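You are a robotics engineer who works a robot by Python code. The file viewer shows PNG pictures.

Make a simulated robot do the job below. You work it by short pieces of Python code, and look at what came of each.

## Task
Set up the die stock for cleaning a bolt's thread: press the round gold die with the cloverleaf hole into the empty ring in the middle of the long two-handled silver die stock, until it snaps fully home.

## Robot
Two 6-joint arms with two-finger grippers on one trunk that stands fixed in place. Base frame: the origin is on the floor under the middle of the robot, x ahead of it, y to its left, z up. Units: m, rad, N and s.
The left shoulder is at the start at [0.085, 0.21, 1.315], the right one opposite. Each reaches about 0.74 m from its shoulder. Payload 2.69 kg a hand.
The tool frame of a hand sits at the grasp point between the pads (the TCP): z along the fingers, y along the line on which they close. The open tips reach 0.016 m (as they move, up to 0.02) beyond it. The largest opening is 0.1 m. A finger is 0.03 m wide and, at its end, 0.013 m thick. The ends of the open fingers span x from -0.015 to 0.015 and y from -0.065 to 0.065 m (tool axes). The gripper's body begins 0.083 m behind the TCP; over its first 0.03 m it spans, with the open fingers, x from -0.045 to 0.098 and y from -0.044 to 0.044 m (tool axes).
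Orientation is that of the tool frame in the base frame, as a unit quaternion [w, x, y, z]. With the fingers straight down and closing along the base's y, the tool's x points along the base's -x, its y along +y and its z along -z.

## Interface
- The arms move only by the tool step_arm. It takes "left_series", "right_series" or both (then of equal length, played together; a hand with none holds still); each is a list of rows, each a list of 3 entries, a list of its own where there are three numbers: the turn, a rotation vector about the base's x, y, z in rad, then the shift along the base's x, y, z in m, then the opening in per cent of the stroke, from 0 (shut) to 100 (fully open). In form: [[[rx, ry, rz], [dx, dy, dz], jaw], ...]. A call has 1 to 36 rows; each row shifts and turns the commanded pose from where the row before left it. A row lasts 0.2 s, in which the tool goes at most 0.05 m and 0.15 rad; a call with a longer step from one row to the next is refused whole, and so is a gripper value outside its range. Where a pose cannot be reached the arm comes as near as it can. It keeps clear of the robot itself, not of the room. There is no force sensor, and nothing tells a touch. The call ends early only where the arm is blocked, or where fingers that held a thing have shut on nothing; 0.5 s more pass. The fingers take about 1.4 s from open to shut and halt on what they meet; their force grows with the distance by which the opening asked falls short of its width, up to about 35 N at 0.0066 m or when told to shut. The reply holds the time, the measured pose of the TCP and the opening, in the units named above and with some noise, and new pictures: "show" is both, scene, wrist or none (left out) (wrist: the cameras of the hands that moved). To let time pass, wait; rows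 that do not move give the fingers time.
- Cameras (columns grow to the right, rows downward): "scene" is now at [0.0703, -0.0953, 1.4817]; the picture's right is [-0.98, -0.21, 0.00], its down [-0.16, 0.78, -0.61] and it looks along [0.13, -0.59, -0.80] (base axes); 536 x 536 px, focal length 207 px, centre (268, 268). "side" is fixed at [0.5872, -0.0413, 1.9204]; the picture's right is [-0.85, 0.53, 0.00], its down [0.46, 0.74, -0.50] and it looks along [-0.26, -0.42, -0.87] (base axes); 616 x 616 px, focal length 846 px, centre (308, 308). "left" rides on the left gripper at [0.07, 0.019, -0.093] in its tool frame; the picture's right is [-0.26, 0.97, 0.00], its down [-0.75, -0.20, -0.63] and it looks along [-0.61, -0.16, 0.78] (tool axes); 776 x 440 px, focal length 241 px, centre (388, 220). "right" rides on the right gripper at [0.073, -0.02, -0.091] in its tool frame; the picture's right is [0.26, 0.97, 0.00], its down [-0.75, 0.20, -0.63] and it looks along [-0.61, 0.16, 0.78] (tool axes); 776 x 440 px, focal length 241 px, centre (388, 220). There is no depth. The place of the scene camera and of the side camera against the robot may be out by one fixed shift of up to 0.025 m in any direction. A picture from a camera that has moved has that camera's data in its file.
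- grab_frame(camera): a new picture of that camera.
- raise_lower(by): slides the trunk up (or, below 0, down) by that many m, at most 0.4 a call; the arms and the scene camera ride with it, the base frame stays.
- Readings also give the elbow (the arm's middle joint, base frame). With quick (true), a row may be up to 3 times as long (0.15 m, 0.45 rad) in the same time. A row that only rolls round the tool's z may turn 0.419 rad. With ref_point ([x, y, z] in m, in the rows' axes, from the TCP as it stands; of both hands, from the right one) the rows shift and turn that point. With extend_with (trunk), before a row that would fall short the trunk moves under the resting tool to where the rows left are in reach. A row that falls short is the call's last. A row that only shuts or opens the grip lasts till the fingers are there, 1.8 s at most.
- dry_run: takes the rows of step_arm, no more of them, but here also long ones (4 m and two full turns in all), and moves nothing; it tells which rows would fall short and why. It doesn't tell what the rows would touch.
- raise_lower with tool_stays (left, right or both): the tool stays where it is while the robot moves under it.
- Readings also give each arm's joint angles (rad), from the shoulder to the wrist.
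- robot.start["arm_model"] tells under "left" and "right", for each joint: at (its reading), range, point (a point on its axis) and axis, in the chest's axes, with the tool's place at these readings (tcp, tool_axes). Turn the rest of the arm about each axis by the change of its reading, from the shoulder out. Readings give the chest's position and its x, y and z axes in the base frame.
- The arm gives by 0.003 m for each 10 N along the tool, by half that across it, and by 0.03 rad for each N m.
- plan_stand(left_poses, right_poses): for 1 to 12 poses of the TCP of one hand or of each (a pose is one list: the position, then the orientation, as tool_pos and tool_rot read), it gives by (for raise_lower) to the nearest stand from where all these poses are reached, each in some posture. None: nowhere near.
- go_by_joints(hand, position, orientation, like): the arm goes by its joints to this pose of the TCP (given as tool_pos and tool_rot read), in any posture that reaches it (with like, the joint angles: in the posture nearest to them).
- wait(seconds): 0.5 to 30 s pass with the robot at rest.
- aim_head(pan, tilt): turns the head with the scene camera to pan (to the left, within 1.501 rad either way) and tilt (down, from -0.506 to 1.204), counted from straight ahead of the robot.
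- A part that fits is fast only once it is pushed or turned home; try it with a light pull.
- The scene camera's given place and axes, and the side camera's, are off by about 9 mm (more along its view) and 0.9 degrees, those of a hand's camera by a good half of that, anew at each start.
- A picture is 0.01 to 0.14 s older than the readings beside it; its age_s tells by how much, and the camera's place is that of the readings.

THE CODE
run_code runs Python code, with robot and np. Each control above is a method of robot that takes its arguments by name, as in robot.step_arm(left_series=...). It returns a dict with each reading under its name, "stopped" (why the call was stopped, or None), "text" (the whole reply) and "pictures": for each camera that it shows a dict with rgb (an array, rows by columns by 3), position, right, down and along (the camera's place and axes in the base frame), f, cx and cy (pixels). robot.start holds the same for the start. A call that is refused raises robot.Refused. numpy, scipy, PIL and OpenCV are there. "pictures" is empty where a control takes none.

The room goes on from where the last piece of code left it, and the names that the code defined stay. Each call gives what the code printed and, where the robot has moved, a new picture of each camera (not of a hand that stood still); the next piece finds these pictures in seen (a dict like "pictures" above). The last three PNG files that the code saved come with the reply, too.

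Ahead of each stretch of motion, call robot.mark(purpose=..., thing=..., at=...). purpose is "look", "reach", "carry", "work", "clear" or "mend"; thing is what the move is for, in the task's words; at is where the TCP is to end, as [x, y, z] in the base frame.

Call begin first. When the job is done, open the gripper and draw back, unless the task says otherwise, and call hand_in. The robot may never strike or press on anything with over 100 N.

Request:
begin()

```text
The code runs in /workdir/runs/start0.
clock: 0.0
left_tool_pos: [0.5621, 0.2122, 0.9491]
left_tool_rot: [-0.001, 0.0, 1.0, 0.002]
left_opening: 0.1001
left_joint angles: [0.874, 0.08, 0.0, 0.89, 0.157, -1.724, 0.194]
left_elbow: [0.3187, 0.1993, 1.1459]
right_tool_pos: [0.3038, -0.3653, 1.0621]
right_tool_rot: [0.0, 0.0, 1.0, 0.0]
right_opening: 0.1
right_joint angles: [0.038, 1.332, 0.0, 2.0, -1.773, 1.703, -2.709]
right_elbow: [0.1048, -0.4903, 1.2418]
trunk travel left (down, up): [-0.866, 0.074]
chest position: [-0.0001, -0.0002, 1.308]
chest axes: [[1.0, 0.0002, -0.0002], [-0.0002, 1.0, 0.0001], [0.0002, -0.0001, 1.0]]
head pan, tilt: [-1.363, 0.922]
at 0 s; pictures: scene, right, left, side
```

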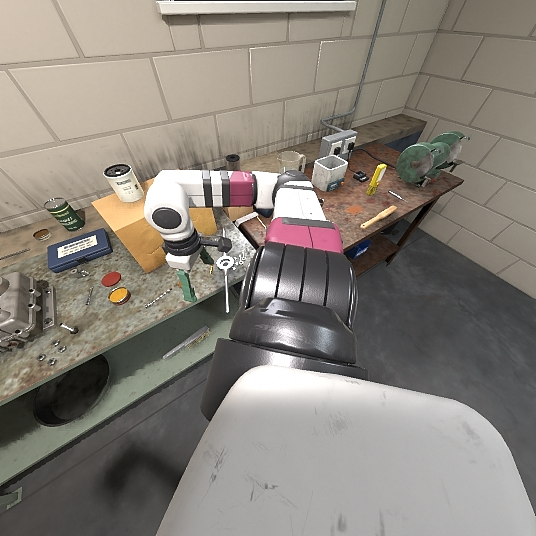

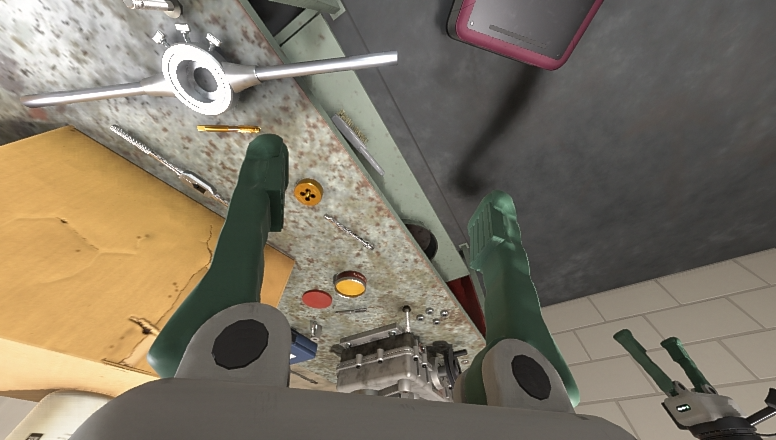

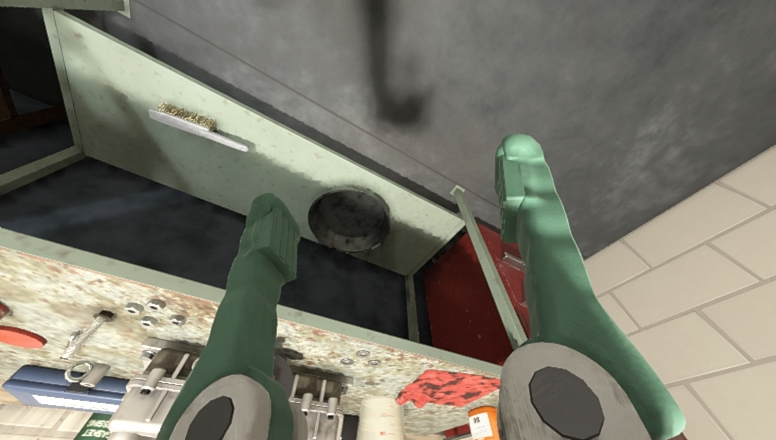

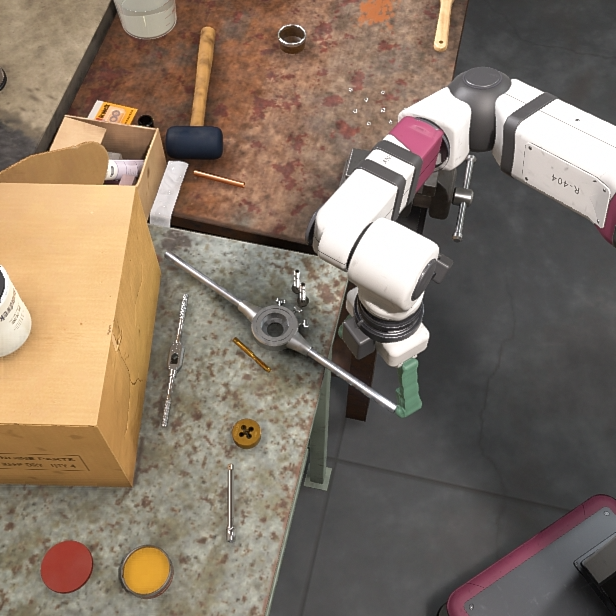

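```python
from PIL import Image
import json
st=robot.start
print(st.keys())
print(st['text'])
for k,p in st['pictures'].items():
    print(k,{a:(np.round(b,4).tolist() if a!='rgb' else b.shape) for a,b in p.items()})
print(st['arm_model'])
def crop(p,box,s,name):
    im=Image.fromarray(p['rgb']).crop(box); im=im.resize((im.width*s,im.height*s),Image.BICUBIC); im.save(name)
P0=st['pictures']
crop(P0['side'],(215,265,335,465),6,'a.png')
crop(P0['right'],(140,10,340,220),5,'b.png')
crop(P0['scene'],(170,220,270,320),8,'c.png')
```

```text
dict_keys(['stopped', 'text', 'clock', 'left_tool_pos', 'left_tool_rot', 'left_opening', 'left_joint angles', 'left_elbow', 'right_tool_pos', 'right_tool_rot', 'right_opening', 'right_joint angles', 'right_elbow', 'trunk travel left (down, up)', 'chest position', 'chest axes', 'head pan, tilt', 'pictures', 'arm_model'])
clock: 0.0
left_tool_pos: [0.5621, 0.2122, 0.9491]
left_tool_rot: [-0.001, 0.0, 1.0, 0.002]
left_opening: 0.1001
left_joint angles: [0.874, 0.08, 0.0, 0.89, 0.157, -1.724, 0.194]
left_elbow: [0.3187, 0.1993, 1.1459]
right_tool_pos: [0.3038, -0.3653, 1.0621]
right_tool_rot: [0.0, 0.0, 1.0, 0.0]
right_opening: 0.1
right_joint angles: [0.038, 1.332, 0.0, 2.0, -1.773, 1.703, -2.709]
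right_elbow: [0.1048, -0.4903, 1.2418]
trunk travel left (down, up): [-0.866, 0.074]
chest position: [-0.0001, -0.0002, 1.308]
chest axes: [[1.0, 0.0002, -0.0002], [-0.0002, 1.0, 0.0001], [0.0002, -0.0001, 1.0]]
head pan, tilt: [-1.363, 0.922]
scene {'position': [0.0703, -0.0953, 1.4817], 'right': [-0.9784, -0.2069, 0.0001], 'down': [-0.1648, 0.7789, -0.6051], 'along': [0.1251, -0.5921, -0.7961], 'f': 207.1, 'cx': 268.0, 'cy': 268.0, 'age_s': 0.04, 'rgb': (536, 536, 3)}
right {'position': [0.231, -0.3877, 1.1526], 'right': [-0.2592, 0.9658, -0.0004], 'down': [0.7495, 0.2014, 0.6308], 'along': [0.6092, 0.1632, -0.776], 'f': 241.1, 'cx': 388.0, 'cy': 220.0, 'age_s': 0.049, 'rgb': (440, 776, 3)}
left {'position': [0.4922, 0.2304, 1.041], 'right': [0.2584, 0.966, 0.0016], 'down': [0.75, -0.2016, 0.63], 'along': [0.609, -0.1616, -0.7765], 'f': 241.1, 'cx': 388.0, 'cy': 220.0, 'age_s': 0.037, 'rgb': (440, 776, 3)}
side {'position': [0.5872, -0.0413, 1.9204], 'right': [-0.8475, 0.5307, 0.0], 'down': [0.4609, 0.736, -0.4958], 'along': [-0.2631, -0.4202, -0.8685], 'f': 846.2, 'cx': 308.0, 'cy': 308.0, 'age_s': 0.014, 'rgb': (616, 616, 3)}
{'left': {'at': [0.87493, 0.08098, 0.0, 0.89012, 0.15725, -1.72491, 0.19303], 'range': [[-1.15192, 2.96706], [-0.40143, 2.56563], [0.0, 0.0], [0.03491, 2.51327], [-2.86234, 2.86234], [-2.00713, 2.00713], [-3.00197, 3.00197]], 'point': [[0.0698, 0.1482, 0.0001], [0.0844, 0.2104, 0.0066], [0.149, 0.2084, -0.0506], [0.3175, 0.1976, -0.1637], [0.3955, 0.1867, -0.179], [0.5616, 0.2121, -0.1544], [0.5616, 0.2121, -0.2094]], 'axis': [[0.0, -0.9554, -0.2954], [0.641, -0.2267, 0.7333], [0.0, 0.0, 0.0], [-0.1667, -0.9737, -0.1553], [-0.9696, 0.1905, -0.1534], [-0.1927, -0.9813, -0.0006], [0.0, -0.0006, 1.0]], 'slides': [False, False, False, False, False,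 False, False], 'tcp': [0.5616, 0.2122, -0.3594], 'tool_axes': [[-1.0, 0.0009, 0.0], [0.0009, 1.0, 0.0006], [0.0, 0.0006, -1.0]]}, 'right': {'at': [0.03927, 1.33116, 0.0, 2.00067, -1.77378, 1.70396, -2.70927], 'range': [[-1.15192, 2.96706], [-0.40143, 2.56563], [0.0, 0.0], [0.03491, 2.51327], [-2.86234, 2.86234], [-2.00713, 2.00713], [-3.00197, 3.00197]], 'point': [[0.0698, -0.1478, 0.0001], [0.0705, -0.2121, 0.0001], [0.0723, -0.2959, -0.0203], [0.1039, -0.4912, -0.067], [0.1836, -0.4841, -0.0625], [0.3038, -0.3659, -0.0412], [0.3038, -0.3659, -0.0962]], 'axis': [[0.0, -0.9553, 0.2956], [-0.9992, -0.0116, -0.0376], [0.0, 0.0, 0.0], [-0.0338, -0.2374, 0.9708], [0.8999, 0.4154, 0.1329], [-0.4191, 0.9079, -0.0001], [0.0002, 0.0, -1.0]], 'slides': [False, False, False, False, False, False, False], 'tcp': [0.3038, -0.3659, -0.2462], 'tool_axes': [[-1.0, -0.0002, -0.0002], [-0.0002, 1.0, 0.0], [0.0002, 0.0, -1.0]]}}
at 0 s; pictures: a.png, b.png, c.png
```

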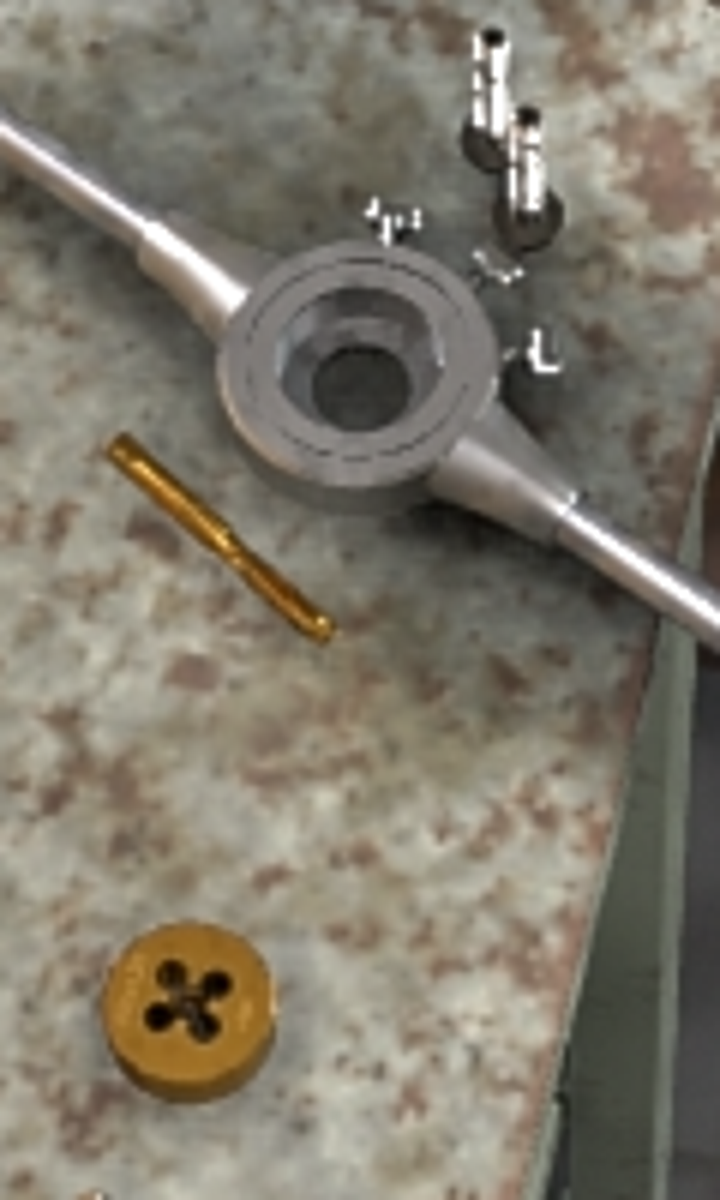

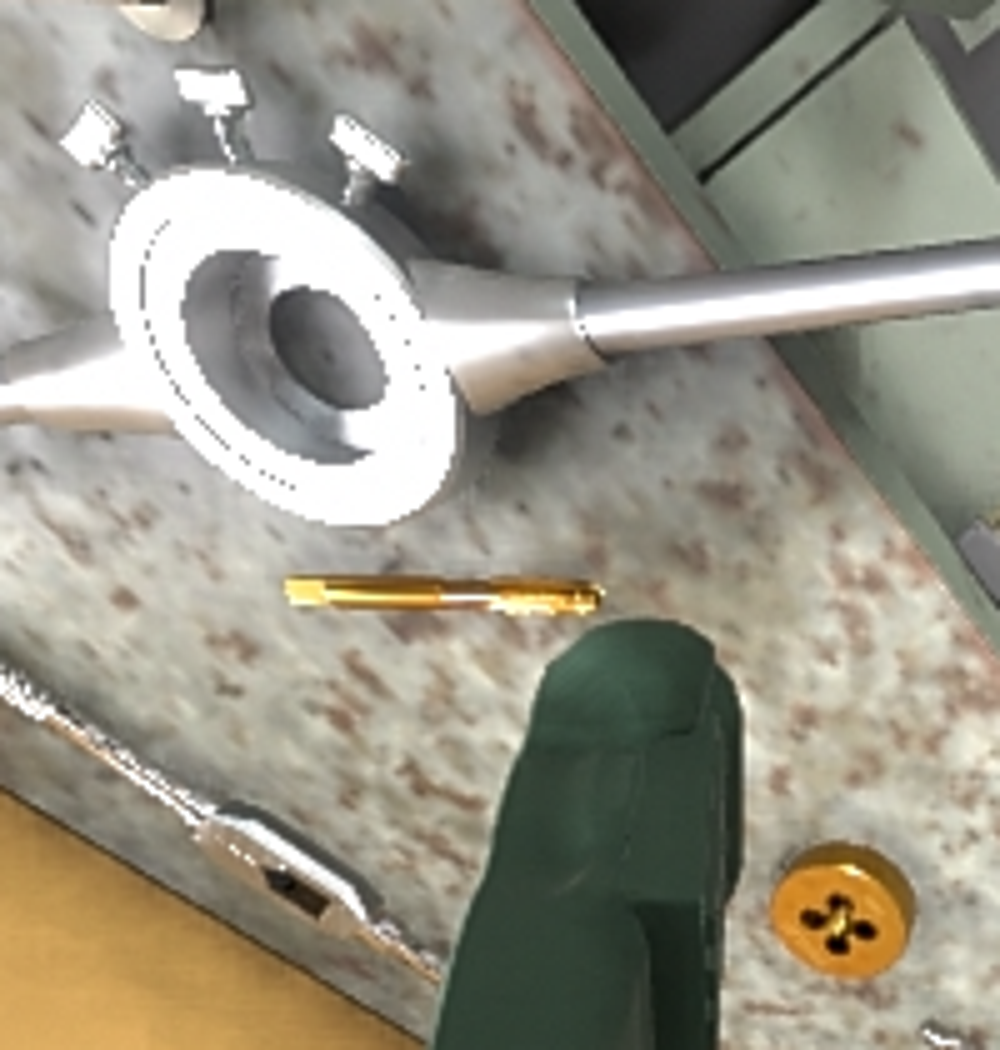

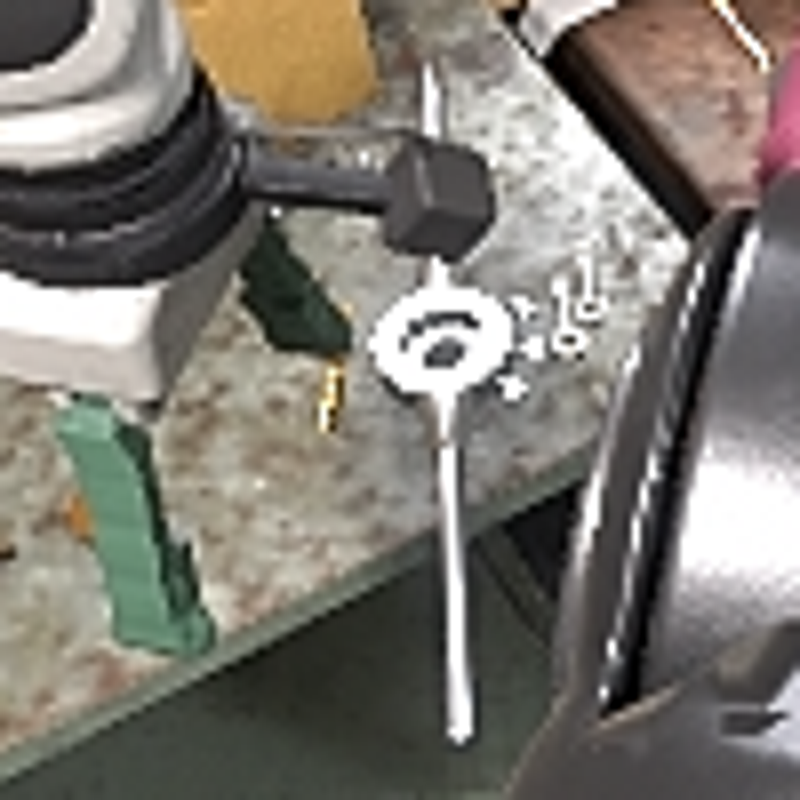

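```python
def ray(p,u,v):
    d=np.array(p['along'])+np.array(p['right'])*(u-p['cx'])/p['f']+np.array(p['down'])*(v-p['cy'])/p['f']
    return np.array(p['position']),d/np.linalg.norm(d)
def tri(*rs):
    A=np.zeros((3,3));b=np.zeros(3)
    for o,d in rs:
        M=np.eye(3)-np.outer(d,d);A+=M;b+=M@o
    x=np.linalg.solve(A,b)
    return x.round(4),[round(float(np.linalg.norm(np.cross(x-o,d))),4) for o,d in rs]
def proj(p,X):
    X=np.array(X)-np.array(p['position'])
    z=X@np.array(p['along'])
    return np.stack([p['cx']+p['f']*(X@np.array(p['right']))/z,p['cy']+p['f']*(X@np.array(p['down']))/z],-1)
def onz(p,u,v,z):
    o,d=ray(p,u,v);return o+d*(z-o[2])/d[2]
S,R,C=P0['side'],P0['right'],P0['scene']
print('ring',tri(ray(S,274.7,325.5),ray(R,196.6,81)),tri(ray(S,274.7,325.5),ray(R,196.6,81),ray(C,225,262.5)),tri(ray(R,196.6,81),ray(C,225,262.5)))
print('die',tri(ray(S,246.5,431.8),ray(R,308,194.6)))
print('tap a',tri(ray(S,215+118/6,265+445/6),ray(R,140+287/5,10+590/5)))
print('tap b',tri(ray(S,215+328/6,265+632/6),ray(R,140+603/5,10+598/5)))
print('red',tri(ray(S,66.5,566),ray(R,317.5,299)),tri(ray(S,66.5,566),ray(R,317.5,299),ray(C,111.5,279)))
print('handle',tri(ray(S,166,254),ray(R,25,102)),tri(ray(S,398,409),ray(R,397,58)),tri(ray(C,227.4,312),ray(R,397,58)))
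print(proj(S,[0.3038,-0.3653+0.057,1.0621-0.016]))
```

```text
ring (array([ 0.3237, -0.5537,  0.8778]), [0.0066, 0.0066]) (array([ 0.3259, -0.5489,  0.8767]), [0.0017, 0.0118, 0.0104]) (array([ 0.3617, -0.6134,  0.7832]), [0.0099, 0.0099])
die (array([ 0.4378, -0.4417,  0.8661]), [0.0067, 0.0067])
tap a (array([ 0.3798, -0.5709,  0.8657]), [0.0068, 0.0068])
tap b (array([ 0.3637, -0.5034,  0.8615]), [0.0053, 0.0053])
red (array([ 0.7129, -0.41  ,  0.8554]), [0.0057, 0.0057]) (array([ 0.7161, -0.4049,  0.854 ]), [0.0042, 0.0107, 0.011])
handle (array([ 0.3962, -0.7429,  0.8711]), [0.0041, 0.0041]) (array([ 0.2494, -0.3653,  0.8524]), [0.0085, 0.0085]) (array([ 0.262 , -0.3681,  0.8341]), [0.0061, 0.0061])
[396.08682661 403.11902551]
at 0 s; pictures: none, as the robot has not moved
```

```python
from scipy.spatial.transform import Rotation as Rot
from scipy.optimize import least_squares
import cv2
AM=st['arm_model']['right']
def fk(q,chest=np.array([0,0,1.308])):
    T=np.eye(4)
    for i in range(7):
        a=np.array(AM['axis'][i]);p=np.array(AM['point'][i])
        Rm=Rot.from_rotvec(a*(q[i]-AM['at'][i])).as_matrix()
        Ti=np.eye(4);Ti[:3,:3]=Rm;Ti[:3,3]=p-Rm@p
        T=T@Ti
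        if i==2: el=T[:3,:3]@np.array(AM['point'][3])+T[:3,3]+chest
    return T[:3,:3]@np.array(AM['tcp'])+T[:3,3]+chest,T[:3,:3]@np.array(AM['tool_axes']).T,el
R0=np.diag([-1.,1,-1])
def Ryaw(a): return Rot.from_euler('z',a,degrees=True).as_matrix()@R0
def ik(p,Rm,q0,ch=1.308):
    def f(q):
        a,b,_=fk(q,np.array([0,0,ch]));return np.r_[a-p,0.3*Rot.from_matrix(b@Rm.T).as_rotvec(),q[2]]
    r=least_squares(f,q0);return r.x.round(2),round(float(np.linalg.norm(r.fun)),4),fk(r.x,np.array([0,0,ch]))[2].round(3)
q0=np.array(AM['at'])
for yaw in (0,30,45,60):
    for p in ([0.438,-0.442,0.93],[0.438,-0.442,0.875],[0.325,-0.55,0.93],[0.325,-0.55,0.885]):
        print(yaw,p,*ik(np.array(p),Ryaw(yaw),q0))
for u,v in [(133,487),(160,265),(297,289),(303,302),(232,463),(165,425),(330,370),(347,262)]:
    print((u,v),onz(S,u,v,0.853).round(3))
def avg(cam,n=8):
    ps=[robot.grab_frame(camera=cam)['pictures'][cam] for _ in range(n)]
    p=dict(ps[0]);p['rgbf']=np.mean([q['rgb'].astype(float) for q in ps],0);p['rgb']=p['rgbf'].round().astype(np.uint8)
    for k in ('position','right','down','along'):
        p[k+'_sd']=np.std([q[k] for q in ps],0); p[k]=np.mean([q[k] for q in ps],0)
    return p
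r=robot.grab_frame(camera='right');print(r.keys(),r['text'])
S0=avg('side');Rr0=avg('right')
print(Rr0['position'],Rr0['position_sd'],Rr0['along_sd'])
crop(S0,(245,295,315,360),14,'a.png')
crop(S0,(222,410,272,455),18,'b.png')
crop(Rr0,(285,170,332,215),18,'c.png')
```

```text
0 [0.438, -0.442, 0.93] [ 0.41  0.84 -0.    1.05 -2.36  1.6  -3.41] 0.0 [ 0.201 -0.417  1.148]
0 [0.438, -0.442, 0.875] [ 0.42  0.75 -0.    0.85 -2.43  1.44 -3.5 ] 0.0 [ 0.208 -0.399  1.132]
0 [0.325, -0.55, 0.93] [ 0.04  1.13  0.    1.03 -1.97  1.39 -3.62] 0.0 [ 0.107 -0.472  1.188]
0 [0.325, -0.55, 0.885] [ 0.09  1.03  0.    0.89 -2.06  1.31 -3.71] 0.0 [ 0.118 -0.457  1.163]
30 [0.438, -0.442, 0.93] [ 0.41  0.84  0.    1.05 -2.36  1.6  -3.93] 0.0 [ 0.201 -0.417  1.148]
30 [0.438, -0.442, 0.875] [ 0.42  0.75 -0.    0.85 -2.43  1.44 -4.02] 0.0 [ 0.208 -0.399  1.132]
30 [0.325, -0.55, 0.93] [ 0.04  1.13 -0.    1.03 -1.97  1.39 -4.14] 0.0 [ 0.107 -0.472  1.188]
30 [0.325, -0.55, 0.885] [ 0.09  1.03 -0.    0.89 -2.06  1.31 -4.23] 0.0 [ 0.118 -0.457  1.163]
45 [0.438, -0.442, 0.93] [ 0.41  0.84  0.    1.05 -2.36  1.6  -4.19] 0.0 [ 0.201 -0.417  1.148]
45 [0.438, -0.442, 0.875] [ 0.42  0.75 -0.    0.85 -2.43  1.44 -4.28] 0.0 [ 0.208 -0.399  1.132]
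45 [0.325, -0.55, 0.93] [ 0.04  1.13 -0.    1.03 -1.97  1.39 -4.41] 0.0 [ 0.107 -0.472  1.188]
45 [0.325, -0.55, 0.885] [ 0.09  1.03  0.    0.89 -2.06  1.31 -4.49] 0.0 [ 0.118 -0.457  1.163]
60 [0.438, -0.442, 0.93] [ 0.41  0.84  0.    1.05 -2.36  1.6  -4.45] 0.0 [ 0.201 -0.417  1.148]
60 [0.438, -0.442, 0.875] [ 0.42  0.75  0.    0.85 -2.43  1.44 -4.54] 0.0 [ 0.208 -0.399  1.132]
60 [0.325, -0.55, 0.93] [ 0.04  1.13  0.    1.03 -1.97  1.39 -4.67] 0.0 [ 0.107 -0.472  1.188]
60 [0.325, -0.55, 0.885] [ 0.09  1.03 -0.    0.89 -2.06  1.31 -4.75] 0.0 [ 0.118 -0.457  1.163]
(133, 487) [ 0.598 -0.452  0.853]
(160, 265) [ 0.412 -0.738  0.853]
(297, 289) [ 0.26  -0.594  0.853]
(303, 302) [ 0.265 -0.57   0.853]
(232, 463) [ 0.473 -0.412  0.853]
(165, 425) [ 0.523 -0.506  0.853]
(330, 370) [ 0.291 -0.457  0.853]
(347, 262) [ 0.172 -0.594  0.853]
dict_keys(['stopped', 'text', 'taken', 'pictures']) taken
[ 0.231  -0.3877  1.1526] [2.77555756e-17 5.55111512e-17 2.22044605e-16] [0.00000000e+00 0.00000000e+00 1.11022302e-16]
at 0 s; pictures: a.png, b.png, c.png
```

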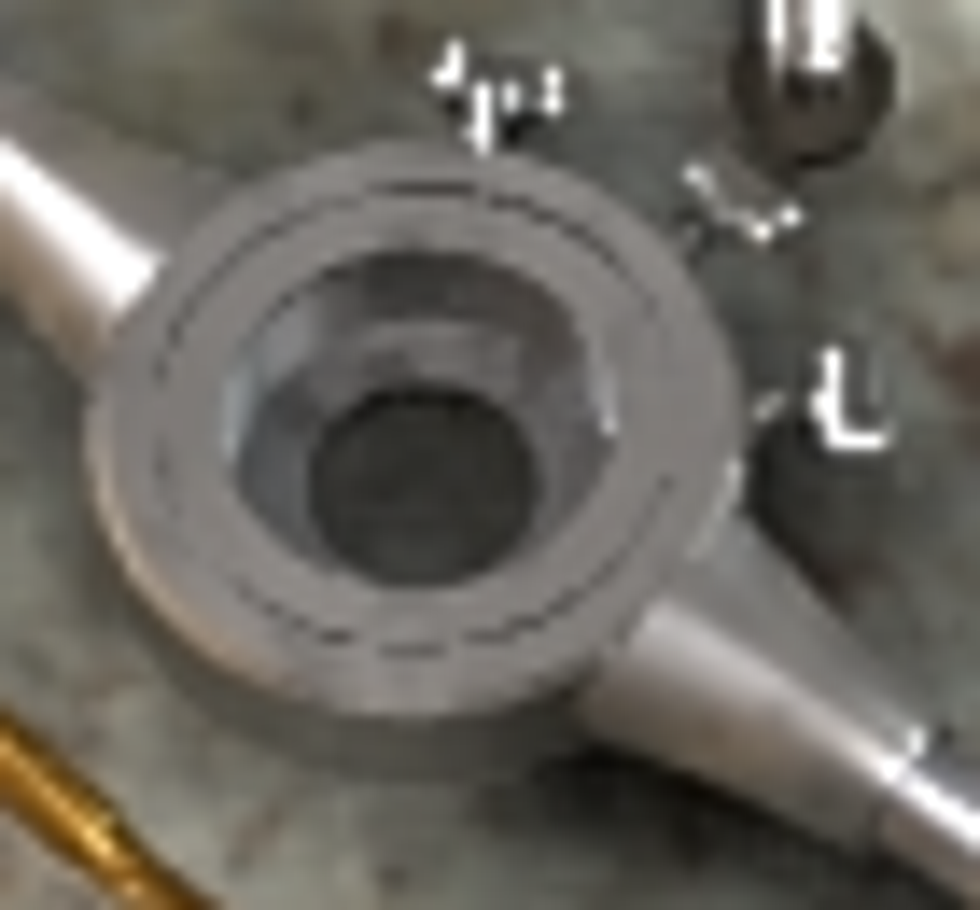

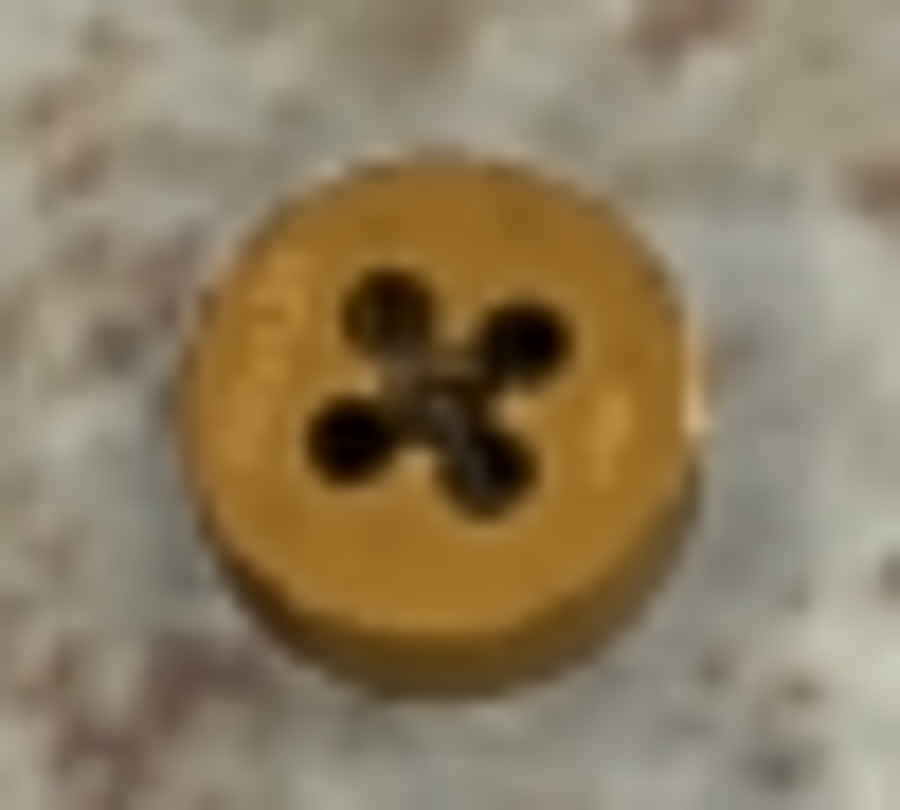

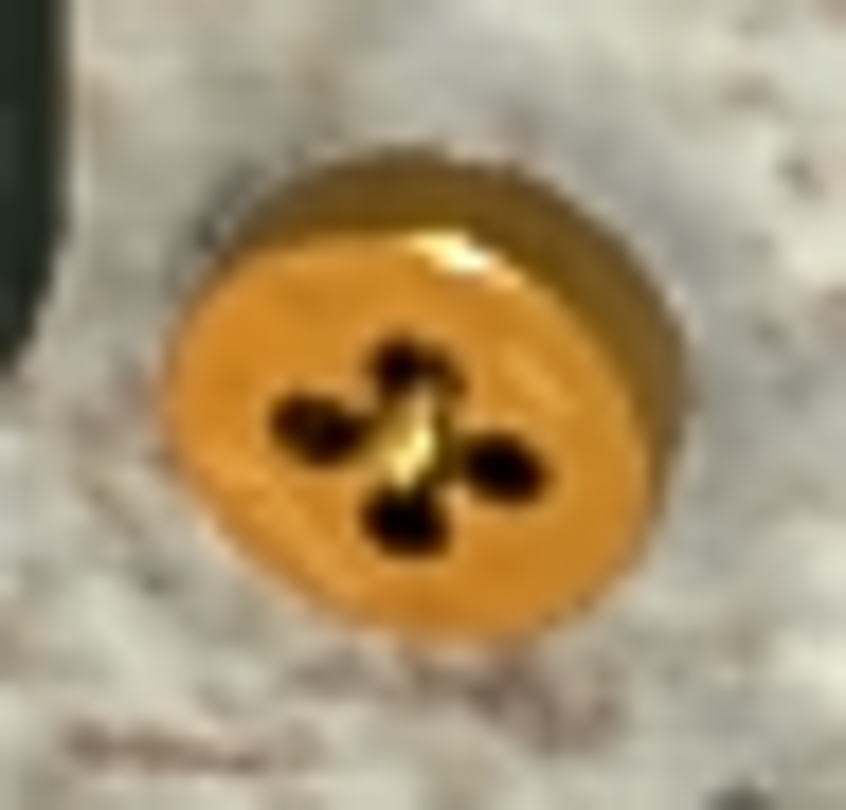

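```python
cmd={'p':np.array([0.3038,-0.3657,1.062]),'R':R0.copy(),'j':100.}
def rows_to(p,Rm=None,j=None,n=None,via=None):
    p=np.array(p,float);Rm=cmd['R'] if Rm is None else Rm;j=cmd['j'] if j is None else j
    rv=Rot.from_matrix(Rm@cmd['R'].T).as_rotvec()
    if n is None: n=int(max(2,np.ceil(np.linalg.norm(p-cmd['p'])/0.022),np.ceil(np.linalg.norm(rv)*1.52/0.15)))
    t=np.linspace(0,1,n+1);s=3*t**2-2*t**3
    cp=[cmd['p']]+[np.array(v,float) for v in (via or [])]+[p]
    from math import comb
    k=len(cp)-1
    pts=sum(np.outer(comb(k,i)*s**i*(1-s)**(k-i),cp[i]) for i in range(k+1))
    rows=[[(rv*(s[i+1]-s[i])).tolist(),(pts[i+1]-pts[i]).tolist(),float(cmd['j']+(j-cmd['j'])*min(1,1.3*t[i+1]))] for i in range(n)]
    return rows,dict(p=p,R=Rm,j=j)
LOG=[]
def go(p,Rm=None,j=None,n=None,via=None):
    rows,new=rows_to(p,Rm,j,n,via)
    r=robot.step_arm(right_series=rows);cmd.update(new)
    print('stopped',r['stopped'],'cmd',cmd['p'].round(4),'pos',r['right_tool_pos'],r['right_tool_rot'],r['right_opening'],r['right_joint angles'],r['chest position'])
    LOG.append(r);return r
print(onz(R,307.8,194.8,0.866))
tgt=[0.437,-0.437,0.94]
rows,_=rows_to(tgt,Ryaw(-90),60)
d=robot.dry_run(right_series=rows);print(d['text'])
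```

```text
[ 0.44109274 -0.44868216  0.866     ]
every row is in reach
at 0 s; pictures: scene, side
```

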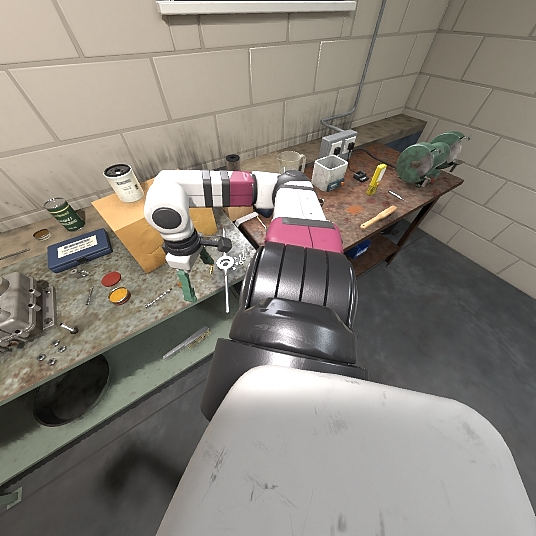

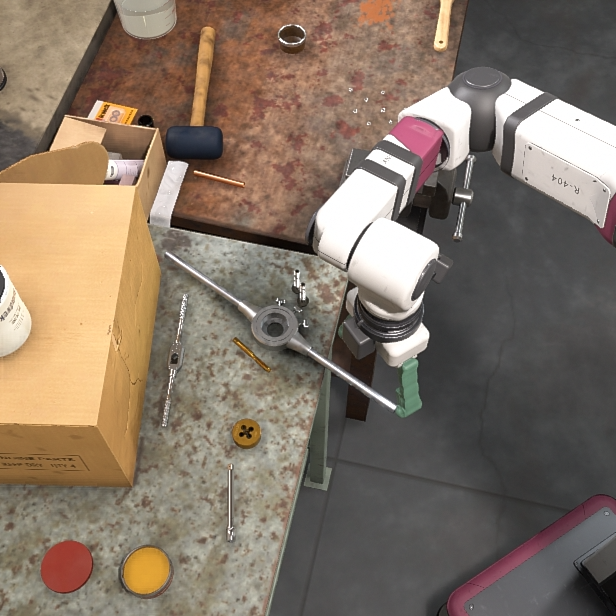

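```python
robot.mark(purpose='reach',thing='round gold die',at=[0.439,-0.445,0.935])
r1=go([0.439,-0.445,0.935],Ryaw(-90),60,via=[[0.42,-0.435,1.02]])
S1=avg('side');R1=avg('right')
crop(R1,(200,60,560,360),3,'a.png')
crop(S1,(190,350,310,470),8,'b.png')
```

```text
stopped None cmd [ 0.439 -0.445  0.935] pos [0.4397, -0.4449, 0.9352] [-0.002, 0.708, 0.706, 0.003] 0.0608 [0.415, 0.852, 0.0, 1.038, -2.346, 1.604, -1.841] [-0.0002, -0.0002, 1.308]
at 4 s; pictures: scene, right, side, a.png, b.png
```

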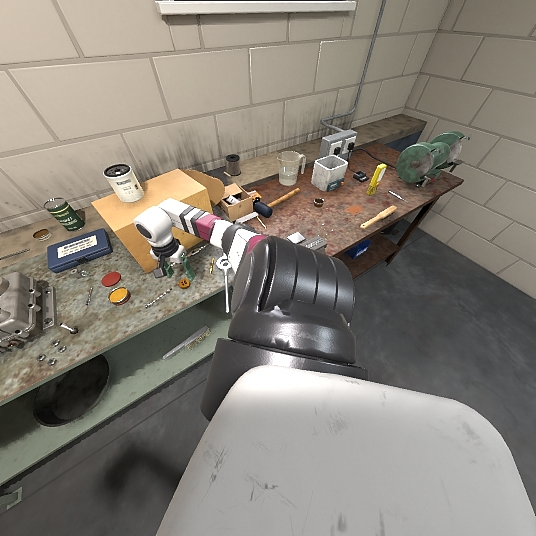

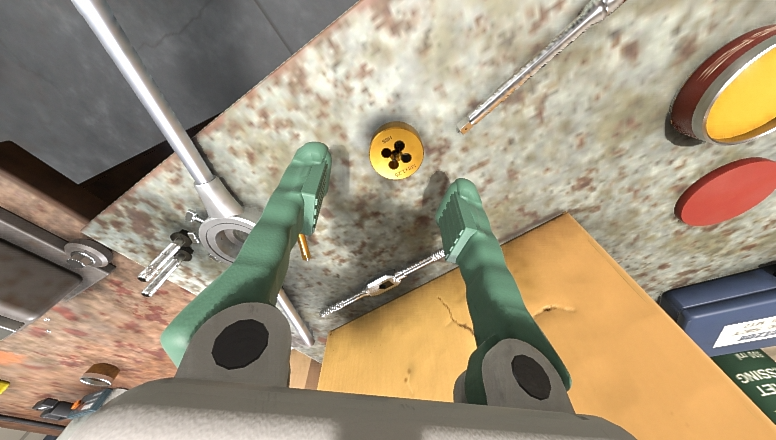

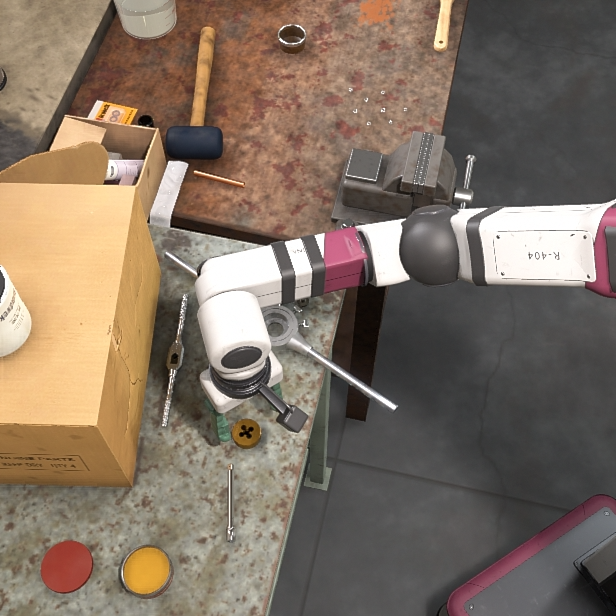

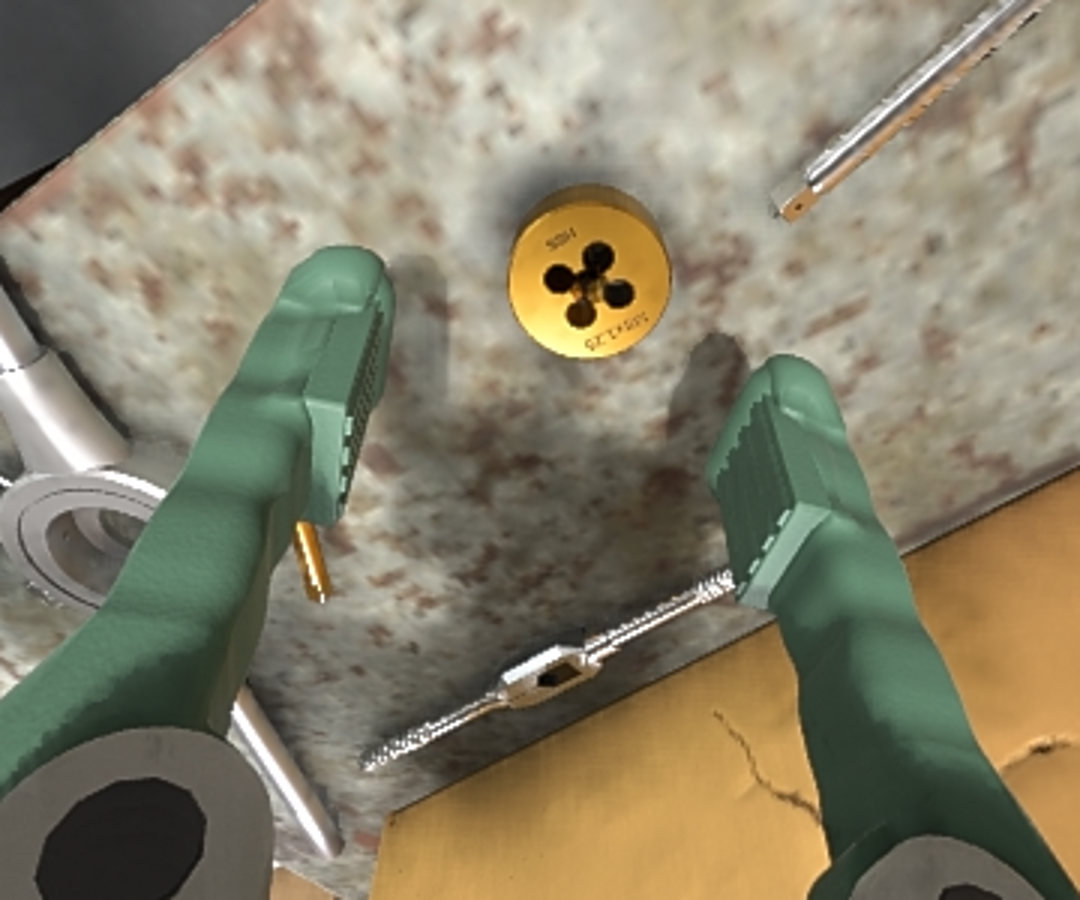

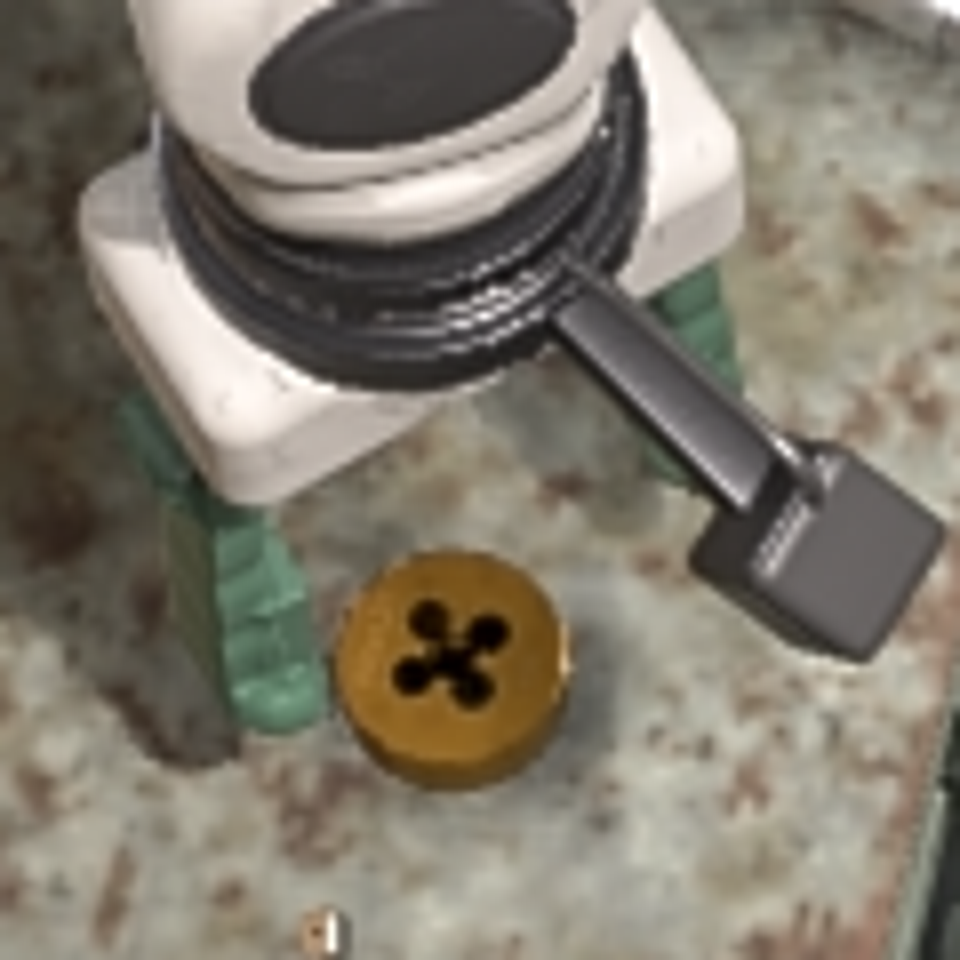

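```python
def ortho(p,z,x0=0.15,x1=0.80,y0=-0.78,y1=-0.22,res=0.0007):
    xs=np.arange(x0,x1,res);ys=np.arange(y1,y0,-res)
    X,Y=np.meshgrid(xs,ys);Pw=np.stack([X,Y,np.full_like(X,z)],-1)
    uv=proj(p,Pw)-0.5
    ok=((Pw-np.array(p['position']))@np.array(p['along']))>0.01
    uv[~ok]=-100
    return cv2.remap(p['rgb'],uv[...,0].astype(np.float32),uv[...,1].astype(np.float32),cv2.INTER_CUBIC),xs,ys
print(tri(ray(Rr0,307.7,194.8),ray(R1,200+589/3,60+286/3)))
o=[ortho(p,0.853)[0] for p in (S0,Rr0,R1)]
for n,a in zip('abc',o): Image.fromarray(a).save(n+'.png')
```

```text
(array([ 0.4477, -0.4477,  0.8539]), [0.0038, 0.0038])
at 4 s; pictures: a.png, b.png, c.png
```

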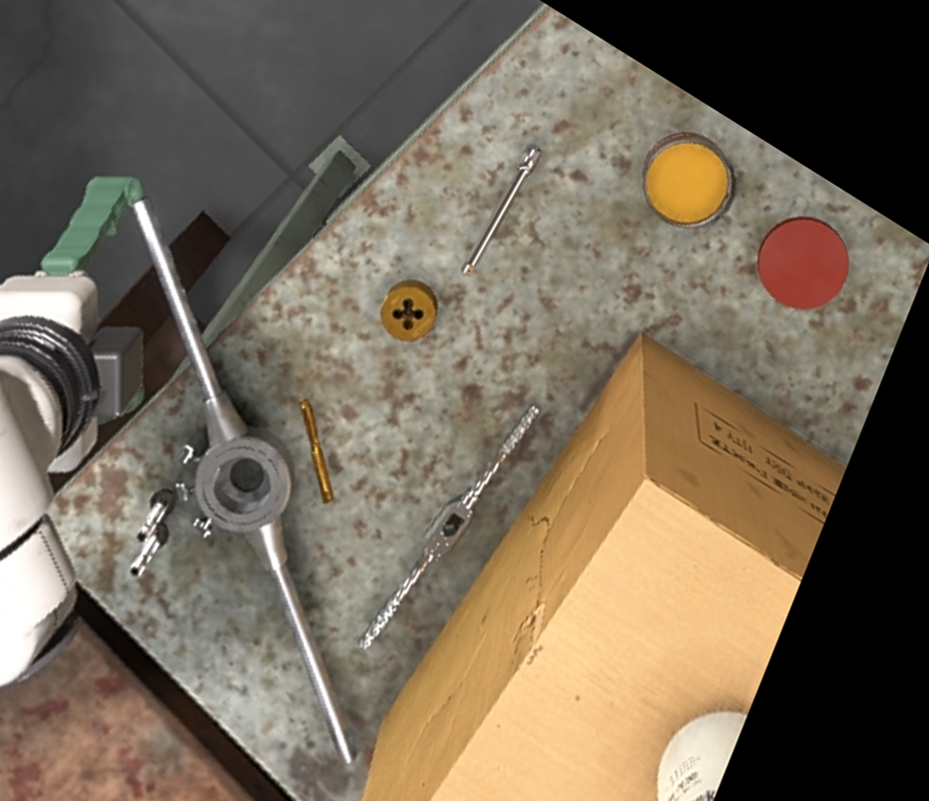

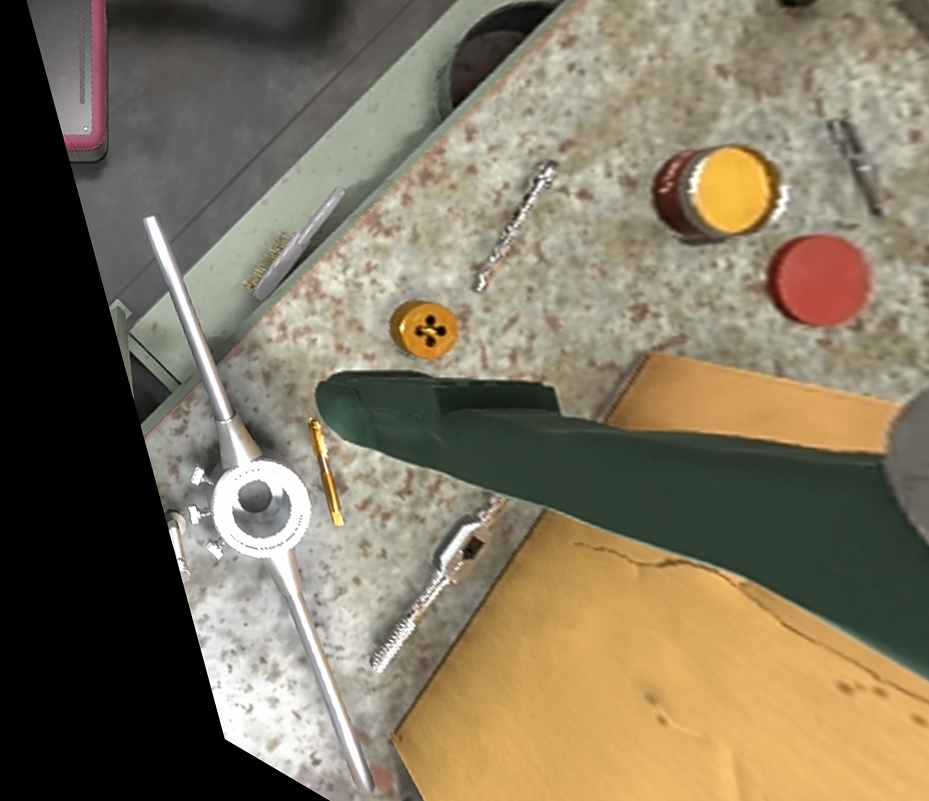

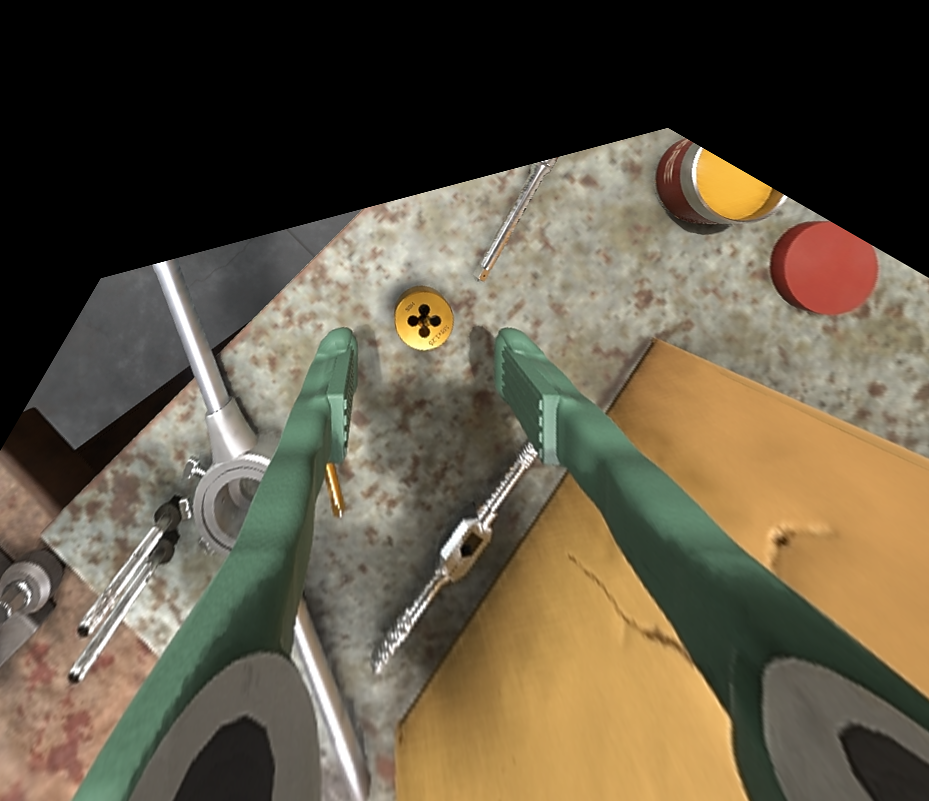

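```python
import inspect
def bp(im):
    g=im[...,1].astype(np.float32);g=np.log(g+15)
    return cv2.GaussianBlur(g,(0,0),1.6)-cv2.GaussianBlur(g,(0,0),6)
oS,xs,ys=ortho(S0,0.853)
m=np.zeros(oS.shape[:2],np.uint8)
cv2.fillPoly(m,[np.array([(548,15),(920,245),(850,450),(640,320),(370,720),(355,790),(290,790),(85,575),(65,500),(220,345)])],255)
for c,rad in [((409,310),38),((243,483),60),((688,180),56),((803,263),52),((190,490),45),((152,530),40)]: cv2.circle(m,c,rad,0,-1)
for a,b,w in [((138,200),(350,762),44),((305,400),(330,500),20),((467,272),(535,148),26),((362,645),(537,407),34)]: cv2.line(m,a,b,0,w)
H=14
me=cv2.erode(m,np.ones((2*H+1,2*H+1),np.uint8))
grid=[(i,j) for i in range(0,m.shape[0],12) for j in range(0,m.shape[1],12) if me[i,j]]
GS=proj(S0,np.array([[xs[j],ys[i],0.853] for i,j in grid]))
def match(pS,pW,z,sr=32,thr=0.8):
    a=bp(ortho(pS,z)[0]);b=bp(ortho(pW,z)[0]);out=[]
    for uv in GS:
        X=onz(pS,*uv,z);j=int(round((X[0]-xs[0])/0.0007));i=int(round((ys[0]-X[1])/0.0007))
        if min(i,j)<H+sr or i>=a.shape[0]-H-sr or j>=a.shape[1]-H-sr: continue
        c=cv2.matchTemplate(b[i-H-sr:i+H+sr+1,j-H-sr:j+H+sr+1],a[i-H:i+H+1,j-H:j+H+1],cv2.TM_CCOEFF_NORMED)
        k=np.unravel_index(c.argmax(),c.shape)
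        if c[k]<thr or min(k)==0 or max(k)==2*sr: continue
        di=0.5*(c[k[0]-1,k[1]]-c[k[0]+1,k[1]])/(c[k[0]-1,k[1]]+c[k[0]+1,k[1]]-2*c[k])
        dj=0.5*(c[k[0],k[1]-1]-c[k[0],k[1]+1])/(c[k[0],k[1]-1]+c[k[0],k[1]+1]-2*c[k])
        A=np.array([xs[j],ys[i],z]);B=A+0.0007*np.array([k[1]+dj-sr,-(k[0]+di-sr),0])
        out.append(np.r_[proj(pS,A),proj(pW,B)])
    return np.array(out)
def corr(p,e):
    M=np.array([p['right'],p['down'],p['along']]).T
    M=Rot.from_matrix(M).as_matrix()
    q=dict(p);q['position']=np.array(p['position'])+M@e[:3]
    M2=M@Rot.from_rotvec(e[3:6]).as_matrix()
    q['right'],q['down'],q['along']=M2.T
    return q
def onzv(p,uv,z):
    d=np.array(p['along'])+np.outer((uv[:,0]-p['cx'])/p['f'],p['right'])+np.outer((uv[:,1]-p['cy'])/p['f'],p['down'])
    o=np.array(p['position']);return o+d*((z-o[2])/d[:,2])[:,None]
views=[Rr0,R1];MM=[match(S0,v,0.853) for v in views];print([len(x) for x in MM])
def bundle(extra=None,nx=0,x0e=None):
    n=len(views)
    def f(x):
        s=corr(S0,x[6:12]);res=[x[:3]/0.003,x[3:6]/0.006,x[6:9]/0.015,x[9:12]/0.01]
        for k,(v,M) in enumerate(zip(views,MM)):
            e=x[13+6*k:19+6*k]
            w=corr(corr(v,e),x[:6])
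            rr=(proj(w,onzv(s,M[:,:2],x[12]))-M[:,2:]).ravel()/0.4
            res+=[np.sign(rr)*np.sqrt(2*np.log1p(rr**2/2)),e[:3]/0.0003,e[3:]/0.001]
        if extra: res.append(extra(x))
        return np.concatenate(res)
    x0=np.zeros(13+6*n+nx);x0[12]=0.85
    if 'XB' in globals(): x0[:13]=XB[:13]
    if nx: x0[-nx:]=x0e
    r=least_squares(f,x0,x_scale=0.001);sd=np.sqrt(np.diag(np.linalg.inv(r.jac.T@r.jac)))
    x=r.x
    print('mount',x[:6].round(4),sd[:6].round(4));print('side',x[6:12].round(4));print('z',x[12].round(4),sd[12].round(4))
    W=[corr(corr(v,x[13+6*k:19+6*k]),x[:6]) for k,v in enumerate(views)];s=corr(S0,x[6:12])
    for k,(w,M) in enumerate(zip(W,MM)):
        rr=np.linalg.norm(proj(w,onzv(s,M[:,:2],x[12]))-M[:,2:],axis=1);print(len(M),np.percentile(rr,[50,90]).round(2),x[13+6*k:19+6*k].round(4))
    return x,W,s
XB,W,Sc=bundle()
MM=[match(Sc,w,XB[12],sr=6,thr=0.75) for w in W]
XB,W,Sc=bundle()
print(tri(ray(W[0],307.7,194.8),ray(W[1],200+589/3,60+286/3),ray(Sc,246.3,431.7)))
print('ring',tri(ray(Sc,274.7,325.3),ray(W[0],196.6,81)))
crop(R1,(275,130,345,240),9,'a.png');crop(R1,(425,170,505,275),9,'b.png');crop(R1,(360,112,435,187),12,'c.png')
```

```text
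[531, 492]
mount [ 0.0011  0.0069  0.0054  0.0049 -0.0011 -0.0045] [0.0006 0.0019 0.0023 0.0008 0.0032 0.0039]
side [-0.011  -0.0024  0.0038  0.0017 -0.0043 -0.0054]
z 0.8529 0.0031
531 [0.05 0.18] [ 0.0001  0.0001 -0.      0.0012 -0.0007  0.0003]
492 [0.09 0.3 ] [-0.      0.      0.0001 -0.0011  0.0006 -0.0004]
mount [ 0.0011  0.0069  0.0054  0.0049 -0.0011 -0.0044] [0.0006 0.0019 0.0023 0.0008 0.0032 0.0039]
side [-0.0109 -0.0027  0.0041  0.0013 -0.0043 -0.0054]
z 0.853 0.0031
545 [0.04 0.22] [ 0.0001  0.0001 -0.      0.0012 -0.0007  0.0003]
501 [0.07 0.26] [-0.      0.      0.0001 -0.0011  0.0007 -0.0004]
(array([ 0.4472, -0.4463,  0.8666]), [0.0, 0.0002, 0.0002])
ring (array([ 0.334 , -0.5648,  0.8683]), [0.0008, 0.0008])
at 4 s; pictures: a.png, b.png, c.png
```

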